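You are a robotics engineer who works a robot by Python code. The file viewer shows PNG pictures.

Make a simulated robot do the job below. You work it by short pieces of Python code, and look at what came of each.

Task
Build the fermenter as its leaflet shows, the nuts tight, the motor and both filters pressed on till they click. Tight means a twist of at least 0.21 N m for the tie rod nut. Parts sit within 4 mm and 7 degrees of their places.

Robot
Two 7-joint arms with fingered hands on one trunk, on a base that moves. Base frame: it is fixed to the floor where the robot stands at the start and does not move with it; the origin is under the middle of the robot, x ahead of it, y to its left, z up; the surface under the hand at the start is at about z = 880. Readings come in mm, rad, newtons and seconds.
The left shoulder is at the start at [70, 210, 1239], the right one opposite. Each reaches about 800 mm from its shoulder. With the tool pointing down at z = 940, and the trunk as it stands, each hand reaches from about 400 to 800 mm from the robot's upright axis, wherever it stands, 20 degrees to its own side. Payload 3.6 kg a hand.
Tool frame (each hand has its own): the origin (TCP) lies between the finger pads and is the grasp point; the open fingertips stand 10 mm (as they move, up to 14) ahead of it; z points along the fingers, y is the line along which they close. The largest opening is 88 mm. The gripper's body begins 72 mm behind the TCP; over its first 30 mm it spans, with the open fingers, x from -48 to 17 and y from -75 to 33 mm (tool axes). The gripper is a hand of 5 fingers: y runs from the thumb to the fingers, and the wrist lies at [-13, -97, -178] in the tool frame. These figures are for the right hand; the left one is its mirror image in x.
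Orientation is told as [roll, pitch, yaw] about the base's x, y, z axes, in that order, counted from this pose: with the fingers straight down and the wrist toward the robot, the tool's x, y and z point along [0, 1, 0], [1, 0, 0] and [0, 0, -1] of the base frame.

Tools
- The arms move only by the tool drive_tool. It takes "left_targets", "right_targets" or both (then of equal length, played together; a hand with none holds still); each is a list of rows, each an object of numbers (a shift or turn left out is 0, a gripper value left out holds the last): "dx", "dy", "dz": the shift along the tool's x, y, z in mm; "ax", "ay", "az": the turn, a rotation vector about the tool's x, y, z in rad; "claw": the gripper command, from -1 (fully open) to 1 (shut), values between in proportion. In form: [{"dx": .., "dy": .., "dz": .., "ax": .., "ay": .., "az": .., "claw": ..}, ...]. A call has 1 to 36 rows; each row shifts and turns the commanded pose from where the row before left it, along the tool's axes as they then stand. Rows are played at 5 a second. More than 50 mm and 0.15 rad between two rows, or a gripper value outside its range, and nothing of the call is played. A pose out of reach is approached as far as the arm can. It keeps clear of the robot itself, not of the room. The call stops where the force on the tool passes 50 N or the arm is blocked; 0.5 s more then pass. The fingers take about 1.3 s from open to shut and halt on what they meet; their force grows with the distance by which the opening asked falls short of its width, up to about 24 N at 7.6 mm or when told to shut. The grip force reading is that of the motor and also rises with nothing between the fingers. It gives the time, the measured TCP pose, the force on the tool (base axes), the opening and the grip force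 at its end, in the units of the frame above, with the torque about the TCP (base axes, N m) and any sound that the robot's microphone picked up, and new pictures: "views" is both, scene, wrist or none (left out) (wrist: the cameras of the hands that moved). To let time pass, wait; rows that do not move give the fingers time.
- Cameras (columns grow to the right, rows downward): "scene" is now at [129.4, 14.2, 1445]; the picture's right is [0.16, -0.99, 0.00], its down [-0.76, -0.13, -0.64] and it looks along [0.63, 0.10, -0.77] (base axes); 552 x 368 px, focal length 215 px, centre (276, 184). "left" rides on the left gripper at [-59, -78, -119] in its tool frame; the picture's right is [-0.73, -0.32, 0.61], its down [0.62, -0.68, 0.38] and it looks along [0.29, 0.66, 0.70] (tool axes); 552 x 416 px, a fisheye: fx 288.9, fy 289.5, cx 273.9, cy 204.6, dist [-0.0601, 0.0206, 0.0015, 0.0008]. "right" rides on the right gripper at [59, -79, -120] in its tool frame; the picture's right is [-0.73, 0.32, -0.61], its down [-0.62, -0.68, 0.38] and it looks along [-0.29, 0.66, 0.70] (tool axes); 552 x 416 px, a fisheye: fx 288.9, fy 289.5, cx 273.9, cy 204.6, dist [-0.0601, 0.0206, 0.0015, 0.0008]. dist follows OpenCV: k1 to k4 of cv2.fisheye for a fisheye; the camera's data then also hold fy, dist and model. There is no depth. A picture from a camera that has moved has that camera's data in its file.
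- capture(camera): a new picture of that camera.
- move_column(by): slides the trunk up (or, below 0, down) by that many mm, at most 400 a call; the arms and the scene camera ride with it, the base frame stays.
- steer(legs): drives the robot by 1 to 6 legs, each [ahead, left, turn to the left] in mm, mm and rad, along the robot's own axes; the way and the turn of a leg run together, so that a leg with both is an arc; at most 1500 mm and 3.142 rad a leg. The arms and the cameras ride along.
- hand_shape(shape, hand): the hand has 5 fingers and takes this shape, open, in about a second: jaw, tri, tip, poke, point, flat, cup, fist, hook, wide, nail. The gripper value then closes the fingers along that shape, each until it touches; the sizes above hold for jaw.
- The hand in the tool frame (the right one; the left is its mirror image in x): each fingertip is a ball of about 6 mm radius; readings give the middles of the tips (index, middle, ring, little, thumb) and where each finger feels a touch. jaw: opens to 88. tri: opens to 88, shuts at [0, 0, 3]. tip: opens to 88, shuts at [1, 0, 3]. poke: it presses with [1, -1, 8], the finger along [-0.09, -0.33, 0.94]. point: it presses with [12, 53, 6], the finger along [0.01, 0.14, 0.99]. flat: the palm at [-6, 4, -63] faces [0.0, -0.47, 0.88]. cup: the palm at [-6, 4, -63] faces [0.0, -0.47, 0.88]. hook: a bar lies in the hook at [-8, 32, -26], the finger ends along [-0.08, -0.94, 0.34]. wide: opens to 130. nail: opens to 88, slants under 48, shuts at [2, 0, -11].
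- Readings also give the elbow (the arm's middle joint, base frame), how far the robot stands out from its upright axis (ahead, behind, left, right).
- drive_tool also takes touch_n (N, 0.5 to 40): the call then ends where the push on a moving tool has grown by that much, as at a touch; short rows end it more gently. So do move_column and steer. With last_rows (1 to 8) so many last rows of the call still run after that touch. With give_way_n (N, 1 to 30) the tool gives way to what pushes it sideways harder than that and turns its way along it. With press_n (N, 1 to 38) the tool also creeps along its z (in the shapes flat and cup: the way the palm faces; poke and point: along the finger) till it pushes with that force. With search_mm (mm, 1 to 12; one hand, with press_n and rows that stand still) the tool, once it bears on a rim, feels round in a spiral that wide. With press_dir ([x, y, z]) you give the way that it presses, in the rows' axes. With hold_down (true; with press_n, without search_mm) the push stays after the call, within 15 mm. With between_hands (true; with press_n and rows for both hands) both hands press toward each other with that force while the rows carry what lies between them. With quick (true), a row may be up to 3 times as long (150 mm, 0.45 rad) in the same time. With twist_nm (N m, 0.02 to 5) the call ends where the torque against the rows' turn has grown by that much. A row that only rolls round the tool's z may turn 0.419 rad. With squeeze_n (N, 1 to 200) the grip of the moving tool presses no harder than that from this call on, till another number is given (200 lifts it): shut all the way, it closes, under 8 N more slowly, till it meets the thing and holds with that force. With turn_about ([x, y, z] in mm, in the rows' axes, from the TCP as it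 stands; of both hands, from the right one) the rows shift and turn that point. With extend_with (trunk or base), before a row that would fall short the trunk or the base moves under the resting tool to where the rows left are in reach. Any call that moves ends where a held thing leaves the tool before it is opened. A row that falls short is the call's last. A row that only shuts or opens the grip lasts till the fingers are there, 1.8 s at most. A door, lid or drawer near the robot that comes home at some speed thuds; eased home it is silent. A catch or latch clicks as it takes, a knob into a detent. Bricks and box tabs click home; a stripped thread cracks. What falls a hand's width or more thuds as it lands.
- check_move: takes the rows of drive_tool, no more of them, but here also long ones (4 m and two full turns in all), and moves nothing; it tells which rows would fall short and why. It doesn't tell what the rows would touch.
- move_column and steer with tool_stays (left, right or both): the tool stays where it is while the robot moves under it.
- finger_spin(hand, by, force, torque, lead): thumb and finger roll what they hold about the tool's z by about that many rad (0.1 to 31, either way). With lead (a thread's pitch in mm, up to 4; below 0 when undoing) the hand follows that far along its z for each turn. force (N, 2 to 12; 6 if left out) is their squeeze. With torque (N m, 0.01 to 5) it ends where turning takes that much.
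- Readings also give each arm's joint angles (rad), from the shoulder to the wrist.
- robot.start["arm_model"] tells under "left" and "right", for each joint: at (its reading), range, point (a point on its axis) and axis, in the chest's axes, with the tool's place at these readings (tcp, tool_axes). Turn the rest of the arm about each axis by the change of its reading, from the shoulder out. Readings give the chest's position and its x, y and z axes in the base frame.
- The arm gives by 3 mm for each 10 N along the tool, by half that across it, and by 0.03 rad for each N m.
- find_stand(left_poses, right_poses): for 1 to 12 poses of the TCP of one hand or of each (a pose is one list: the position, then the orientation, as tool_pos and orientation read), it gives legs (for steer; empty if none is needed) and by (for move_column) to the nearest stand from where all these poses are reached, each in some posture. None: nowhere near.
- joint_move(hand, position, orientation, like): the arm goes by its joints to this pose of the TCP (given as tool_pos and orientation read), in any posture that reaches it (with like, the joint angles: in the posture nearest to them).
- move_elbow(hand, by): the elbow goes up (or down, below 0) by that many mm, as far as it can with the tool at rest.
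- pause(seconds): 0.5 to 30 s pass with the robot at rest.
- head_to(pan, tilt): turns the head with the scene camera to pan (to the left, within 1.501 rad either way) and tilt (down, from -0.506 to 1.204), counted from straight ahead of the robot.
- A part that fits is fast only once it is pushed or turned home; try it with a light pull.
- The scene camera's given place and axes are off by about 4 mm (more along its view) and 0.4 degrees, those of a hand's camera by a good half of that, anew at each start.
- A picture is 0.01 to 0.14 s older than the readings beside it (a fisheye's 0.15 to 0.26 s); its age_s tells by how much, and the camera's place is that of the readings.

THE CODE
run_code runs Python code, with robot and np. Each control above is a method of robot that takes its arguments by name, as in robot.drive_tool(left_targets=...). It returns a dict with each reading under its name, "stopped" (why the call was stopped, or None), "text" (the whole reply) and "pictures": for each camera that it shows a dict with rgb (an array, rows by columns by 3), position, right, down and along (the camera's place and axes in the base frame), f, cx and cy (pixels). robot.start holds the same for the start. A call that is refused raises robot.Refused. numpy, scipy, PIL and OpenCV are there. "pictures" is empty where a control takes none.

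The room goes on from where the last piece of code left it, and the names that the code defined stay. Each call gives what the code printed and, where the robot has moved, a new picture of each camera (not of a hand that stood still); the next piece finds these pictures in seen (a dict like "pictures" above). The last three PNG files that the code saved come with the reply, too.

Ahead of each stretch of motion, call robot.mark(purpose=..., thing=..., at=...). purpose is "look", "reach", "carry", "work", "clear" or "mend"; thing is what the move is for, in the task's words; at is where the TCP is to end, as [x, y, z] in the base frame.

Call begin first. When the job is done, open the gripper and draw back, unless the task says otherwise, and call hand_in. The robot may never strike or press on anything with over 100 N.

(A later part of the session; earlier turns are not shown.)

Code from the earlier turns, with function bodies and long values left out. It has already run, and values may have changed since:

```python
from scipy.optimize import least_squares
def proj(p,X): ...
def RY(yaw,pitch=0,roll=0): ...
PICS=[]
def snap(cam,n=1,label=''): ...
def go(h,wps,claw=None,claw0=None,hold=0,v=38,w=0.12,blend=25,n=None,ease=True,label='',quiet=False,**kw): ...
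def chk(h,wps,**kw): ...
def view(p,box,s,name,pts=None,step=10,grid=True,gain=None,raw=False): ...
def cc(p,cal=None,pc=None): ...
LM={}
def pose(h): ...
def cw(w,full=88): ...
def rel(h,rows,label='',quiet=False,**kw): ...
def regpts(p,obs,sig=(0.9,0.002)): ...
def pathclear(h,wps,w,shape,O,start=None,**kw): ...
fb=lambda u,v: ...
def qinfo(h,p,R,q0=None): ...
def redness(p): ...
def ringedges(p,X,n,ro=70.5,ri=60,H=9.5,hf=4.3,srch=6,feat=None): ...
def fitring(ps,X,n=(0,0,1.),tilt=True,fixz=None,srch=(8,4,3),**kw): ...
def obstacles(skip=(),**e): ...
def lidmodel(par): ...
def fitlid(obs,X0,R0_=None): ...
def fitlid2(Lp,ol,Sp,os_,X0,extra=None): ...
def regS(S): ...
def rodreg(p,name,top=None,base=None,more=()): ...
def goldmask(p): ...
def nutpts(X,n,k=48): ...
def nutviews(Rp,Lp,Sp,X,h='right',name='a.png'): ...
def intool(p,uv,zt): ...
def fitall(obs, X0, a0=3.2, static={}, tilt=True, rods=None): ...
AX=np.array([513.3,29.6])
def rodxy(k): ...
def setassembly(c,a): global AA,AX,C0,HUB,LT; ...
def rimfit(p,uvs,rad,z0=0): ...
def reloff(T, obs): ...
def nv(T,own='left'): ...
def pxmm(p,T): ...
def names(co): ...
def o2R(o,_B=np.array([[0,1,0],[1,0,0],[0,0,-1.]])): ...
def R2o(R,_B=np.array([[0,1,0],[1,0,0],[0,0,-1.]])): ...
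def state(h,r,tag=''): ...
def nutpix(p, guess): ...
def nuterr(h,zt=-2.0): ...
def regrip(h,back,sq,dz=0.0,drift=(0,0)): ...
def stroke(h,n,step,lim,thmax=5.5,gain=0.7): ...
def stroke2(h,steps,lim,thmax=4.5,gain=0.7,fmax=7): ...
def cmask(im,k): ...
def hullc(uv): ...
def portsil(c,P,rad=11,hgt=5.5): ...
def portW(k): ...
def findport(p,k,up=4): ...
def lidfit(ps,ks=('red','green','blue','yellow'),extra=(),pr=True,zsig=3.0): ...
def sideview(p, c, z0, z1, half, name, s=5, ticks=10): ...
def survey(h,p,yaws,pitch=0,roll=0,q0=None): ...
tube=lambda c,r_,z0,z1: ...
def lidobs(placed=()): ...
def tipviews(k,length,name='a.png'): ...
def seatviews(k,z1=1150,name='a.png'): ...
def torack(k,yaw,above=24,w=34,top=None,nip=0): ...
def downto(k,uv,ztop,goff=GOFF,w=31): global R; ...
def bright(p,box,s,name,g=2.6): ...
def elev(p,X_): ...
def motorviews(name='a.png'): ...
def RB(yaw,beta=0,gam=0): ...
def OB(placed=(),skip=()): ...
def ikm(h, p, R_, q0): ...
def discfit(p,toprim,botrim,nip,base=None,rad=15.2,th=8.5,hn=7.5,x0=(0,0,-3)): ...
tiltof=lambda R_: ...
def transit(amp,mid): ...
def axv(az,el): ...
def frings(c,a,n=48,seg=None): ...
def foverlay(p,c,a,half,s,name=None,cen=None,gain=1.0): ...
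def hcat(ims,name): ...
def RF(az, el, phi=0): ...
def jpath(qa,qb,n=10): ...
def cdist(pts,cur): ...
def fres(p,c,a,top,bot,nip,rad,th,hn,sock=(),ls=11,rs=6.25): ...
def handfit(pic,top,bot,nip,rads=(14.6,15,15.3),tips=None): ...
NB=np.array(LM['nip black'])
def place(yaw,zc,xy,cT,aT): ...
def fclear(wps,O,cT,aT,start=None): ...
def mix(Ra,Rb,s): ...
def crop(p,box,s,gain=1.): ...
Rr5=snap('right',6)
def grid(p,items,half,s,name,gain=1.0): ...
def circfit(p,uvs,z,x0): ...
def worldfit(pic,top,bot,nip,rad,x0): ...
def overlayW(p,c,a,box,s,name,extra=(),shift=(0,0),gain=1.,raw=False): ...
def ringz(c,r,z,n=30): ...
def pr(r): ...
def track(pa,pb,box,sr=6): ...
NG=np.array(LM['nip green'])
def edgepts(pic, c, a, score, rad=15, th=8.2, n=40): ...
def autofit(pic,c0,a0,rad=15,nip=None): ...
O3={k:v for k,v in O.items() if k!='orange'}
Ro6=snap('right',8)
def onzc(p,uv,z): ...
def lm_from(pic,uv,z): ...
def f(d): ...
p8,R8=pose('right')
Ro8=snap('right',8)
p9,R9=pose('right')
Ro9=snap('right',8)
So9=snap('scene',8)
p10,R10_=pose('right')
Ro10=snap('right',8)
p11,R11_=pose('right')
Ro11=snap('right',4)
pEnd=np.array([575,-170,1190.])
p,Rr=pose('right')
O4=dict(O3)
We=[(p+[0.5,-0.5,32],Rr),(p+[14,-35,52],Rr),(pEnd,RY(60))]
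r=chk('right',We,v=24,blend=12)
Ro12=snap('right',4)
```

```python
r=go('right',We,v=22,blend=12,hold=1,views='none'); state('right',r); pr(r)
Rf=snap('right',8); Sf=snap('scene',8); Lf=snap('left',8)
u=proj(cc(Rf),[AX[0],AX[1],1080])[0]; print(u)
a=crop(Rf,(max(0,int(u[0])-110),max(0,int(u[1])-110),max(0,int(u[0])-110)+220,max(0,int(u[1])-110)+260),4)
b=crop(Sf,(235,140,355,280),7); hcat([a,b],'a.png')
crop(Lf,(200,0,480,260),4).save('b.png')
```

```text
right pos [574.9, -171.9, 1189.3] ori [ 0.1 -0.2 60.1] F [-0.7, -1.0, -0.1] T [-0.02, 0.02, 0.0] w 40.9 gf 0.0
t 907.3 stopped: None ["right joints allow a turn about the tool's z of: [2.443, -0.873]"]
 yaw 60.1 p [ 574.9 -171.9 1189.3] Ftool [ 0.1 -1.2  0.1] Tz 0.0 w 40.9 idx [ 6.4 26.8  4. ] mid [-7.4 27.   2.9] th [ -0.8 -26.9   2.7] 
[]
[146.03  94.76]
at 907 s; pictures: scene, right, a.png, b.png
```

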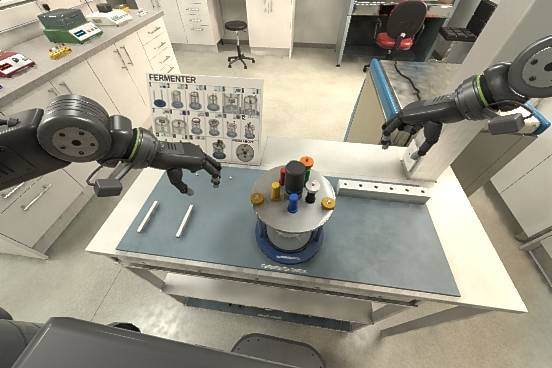

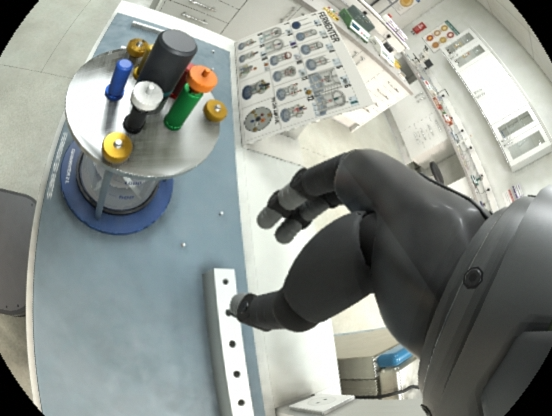

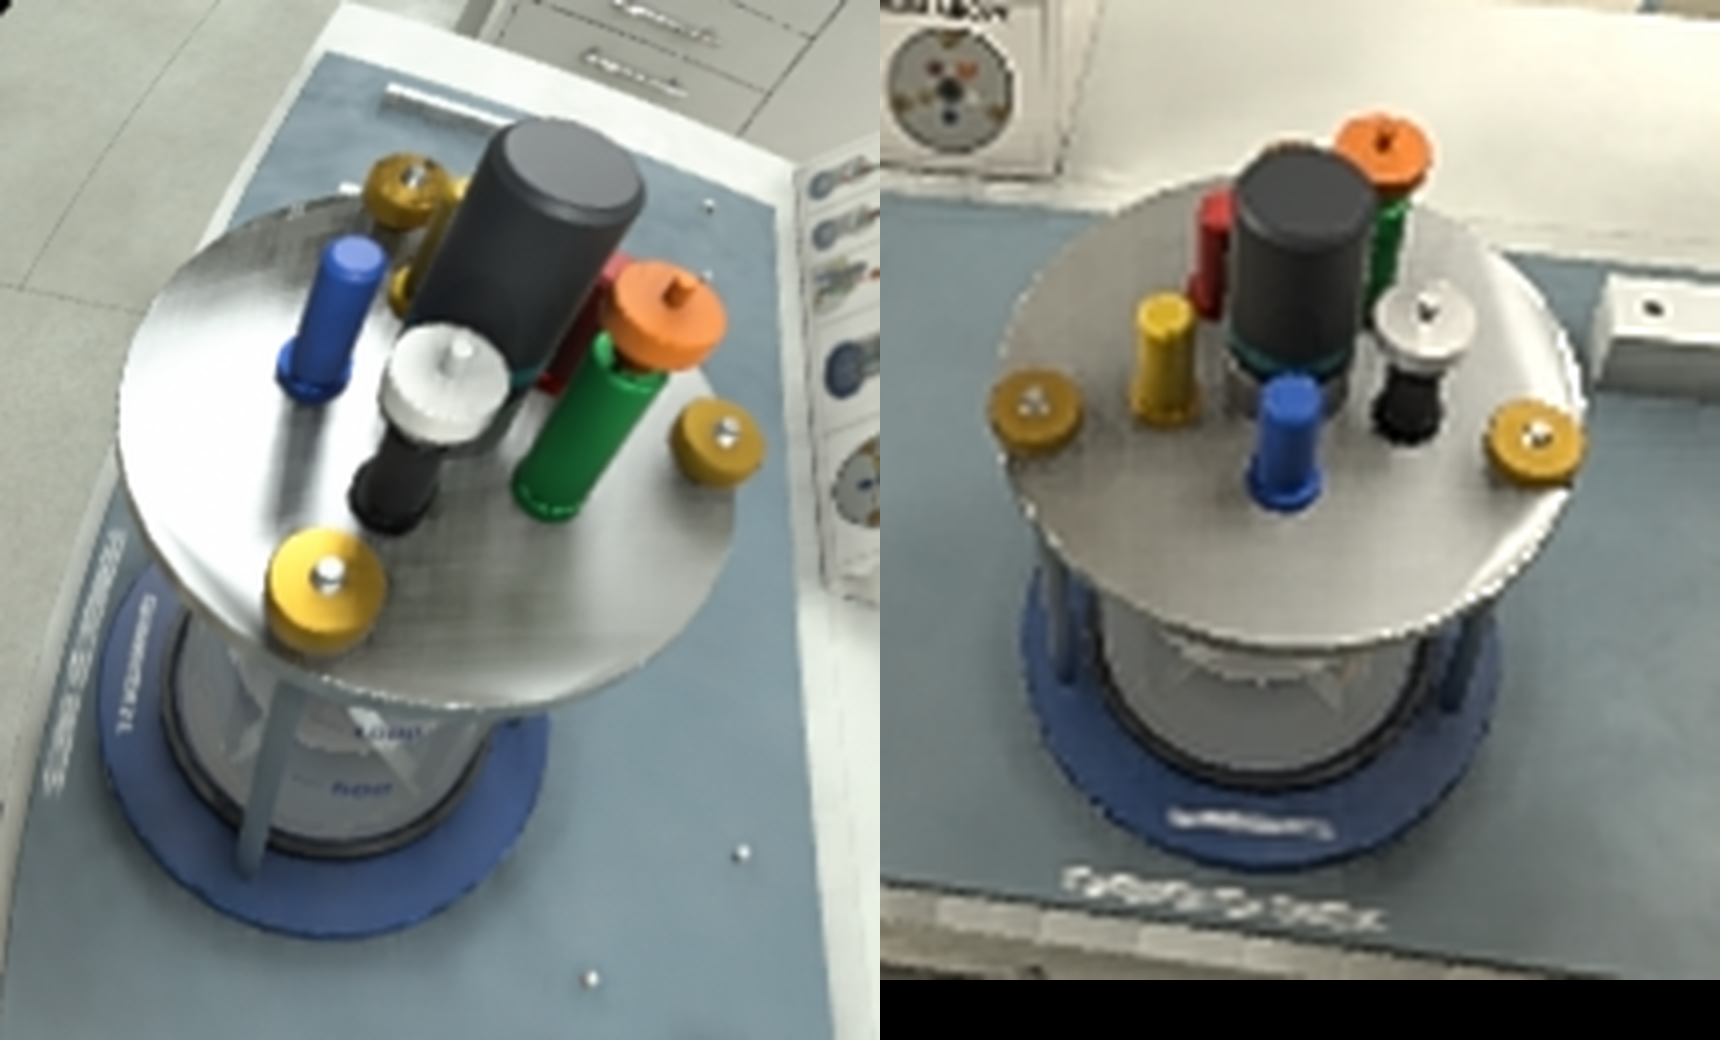

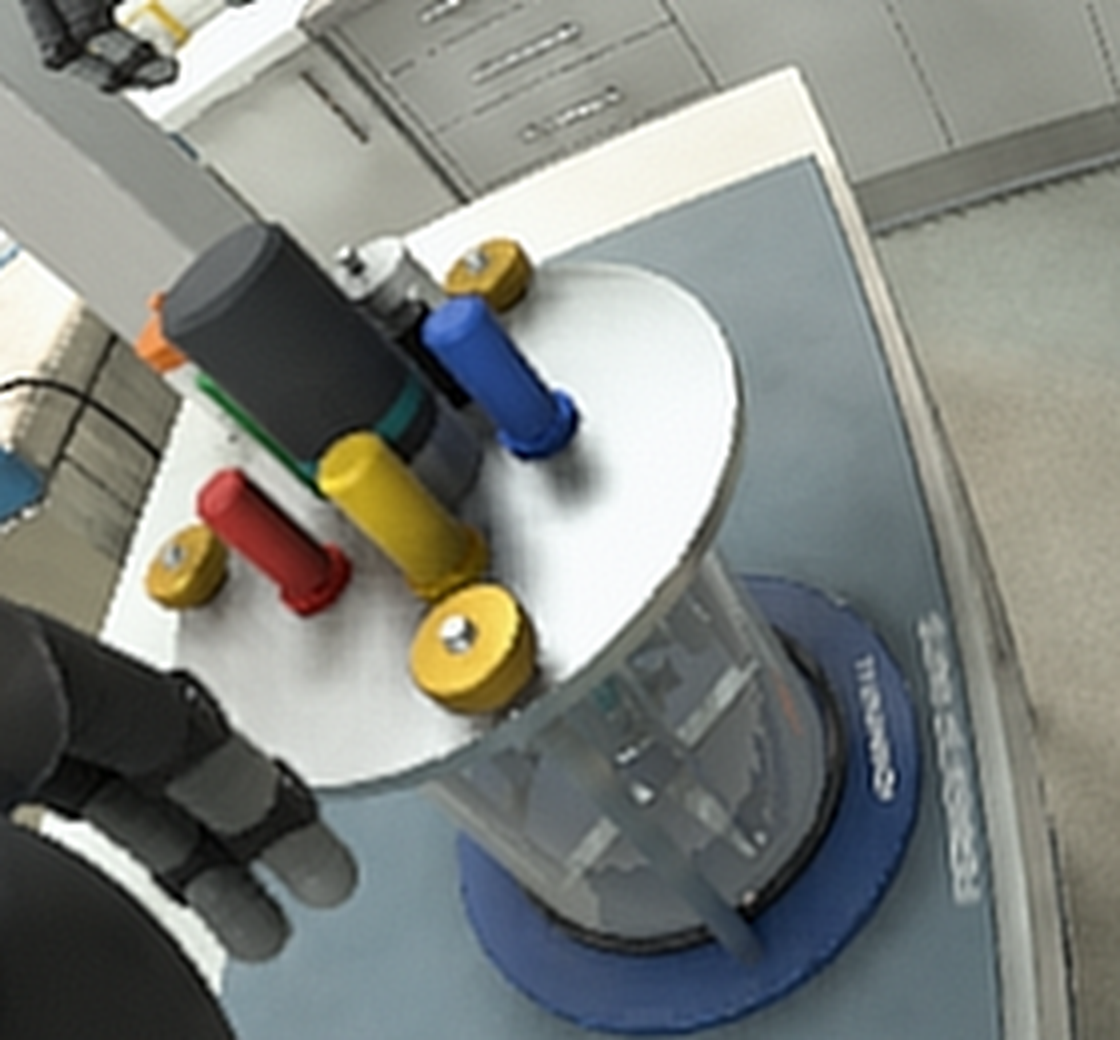

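```python
print(Rr5['label'],len(PICS))
hcat([crop(Rr5,(0,0,120,112),7),crop(Ro6,(222,95,312,200),7)],'a.png')
view(Rf,(100,22,232,170),6,'b.png',step=10)
view(Sf,(280,150,330,205),14,'c.png',step=5)
```

```text
425
at 907 s; pictures: a.png, b.png, c.png
```

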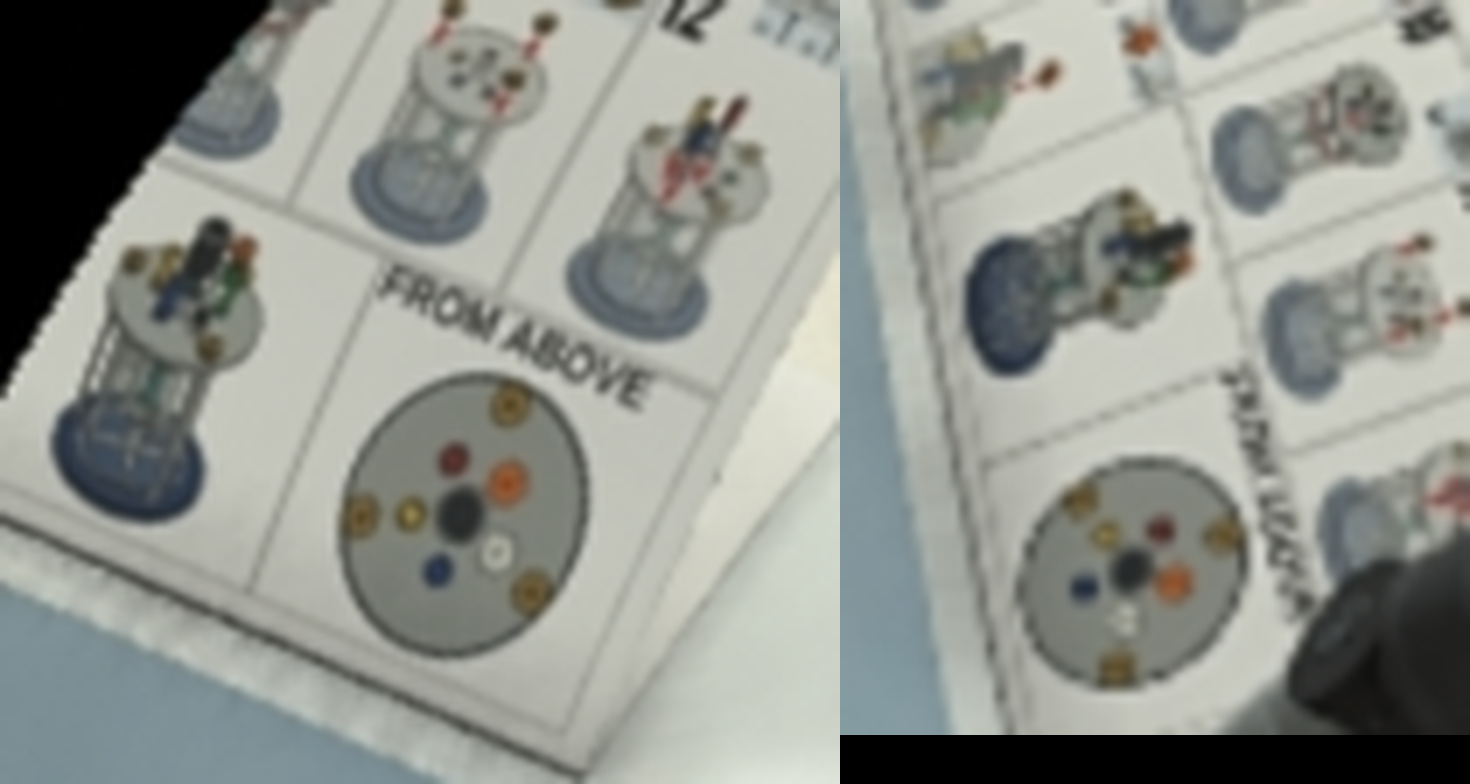

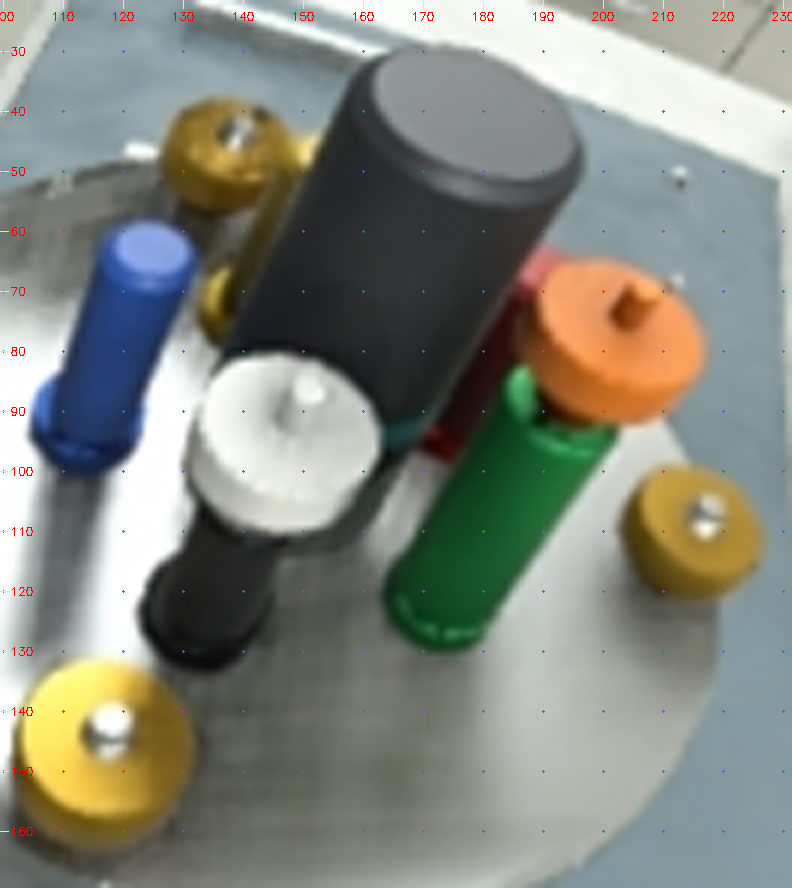

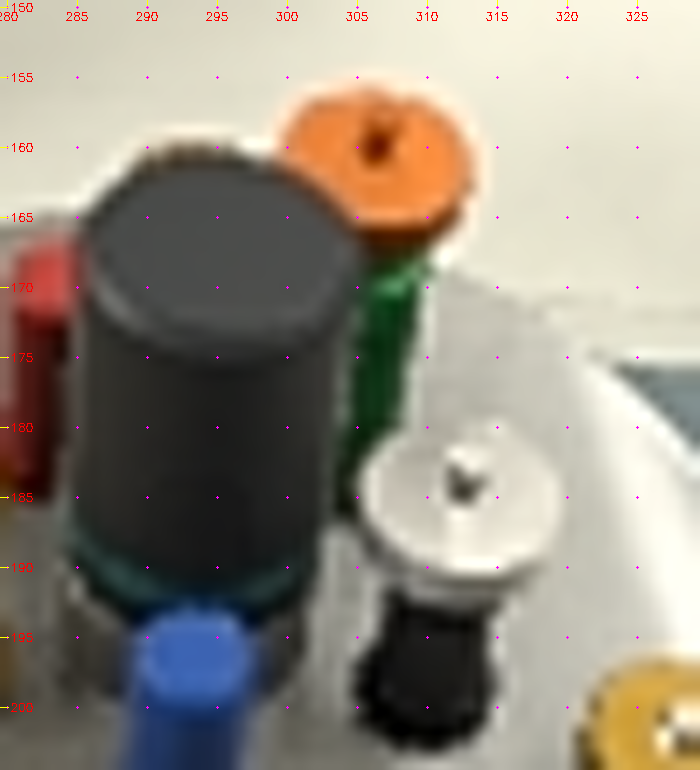

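```python
regpts(Rf,[(LM['rl'],(139.5,42.3)),(LM['rr'],(118,141.6)),(LM['rf'],(217.8,105.3)),(LM['btop'],(124.7,63)),(LM['mtop'],(178.3,39.7))],(2,.004))
regpts(Sf,[(LM['btop'],(293.3,196.2)),(LM['mtop'],(295.3,166.6)),(LM['rr'],(328.7,200.8))],(2,.004))
for n,uR,uS,E in (('white',(147.8,92.3),(312.4,185.0),np.r_[NB[:2],1123.7]),('orange',(202.8,75),(306.3,160.7),np.r_[NG[:2],1150.7])):
    s=least_squares(lambda X:np.r_[proj(cc(Rf),X)[0]-uR,(proj(cc(Sf),X)[0]-uS)],E); print(n,'disc top',s.x.round(1),'off expected',(s.x-E).round(1),s.fun.round(1))
pl,Rl=pose('left'); pL=pl+np.array([-15,70,30.])
r=chk('left',[(pL,Rl)],v=24)
if 'every row' in r['text']:
    robot.mark(purpose='clear',thing='fermenter',at=[float(v) for v in pL])
    r=go('left',[(pL,Rl)],v=24,hold=1,views='none')
```

```text
reg right [-1.09 -0.95 -2.52] [-0.04 -0.3   0.08] res [ 0.   0.1 -0.1 -0.2 -0.1  0.3 -0.5 -0.2  0.6 -0. ]
reg scene [ 0.84  1.5  -0.59] [-0.17  0.1   0.03] res [ 0.1  0.2 -0.1 -0.3  0.1  0.3]
white disc top [ 501.7  -13.2 1124.1] off expected [ 0.9 -0.9  0.4] [-0.   0.  -0.  -0.1]
orange disc top [ 544.9    6.7 1150. ] off expected [ 1.3  0.6 -0.7] [-0.1  0.  -0.  -0.2]
every row is in reach
left fingertips at the last pose, as now bent (base frame): [[443.0, 254.0, 1164.0], [456.0, 263.0, 1165.0], [447.0, 298.0, 1211.0], [452.0, 306.0, 1216.0], [421.0, 298.0, 1159.0]]
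left pos [436.8, 279.3, 1165.2] ori [  0.1  -6.2 -54. ] F [0.0, -0.5, -0.6] T [-0.01, 0.0, 0.01] w 36.5 gf 0.1
t 908.7 stopped: None ["left joints allow a turn about the tool's z of: [0.698, -0.524]"]
at 909 s; pictures: scene, left
```

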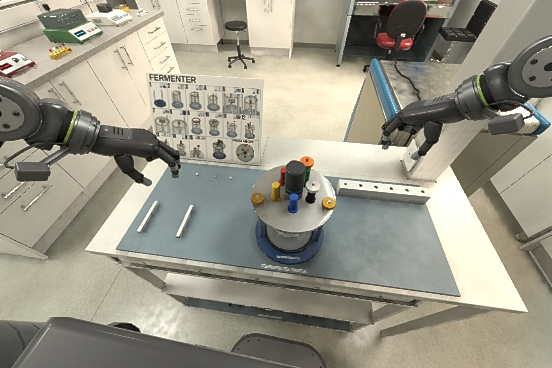

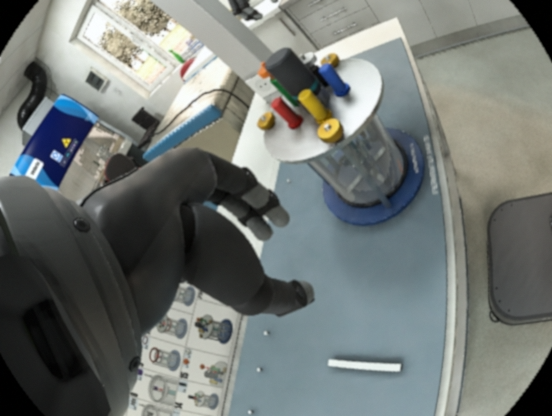

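Request:
hand_in()

```text
Handed in.
```

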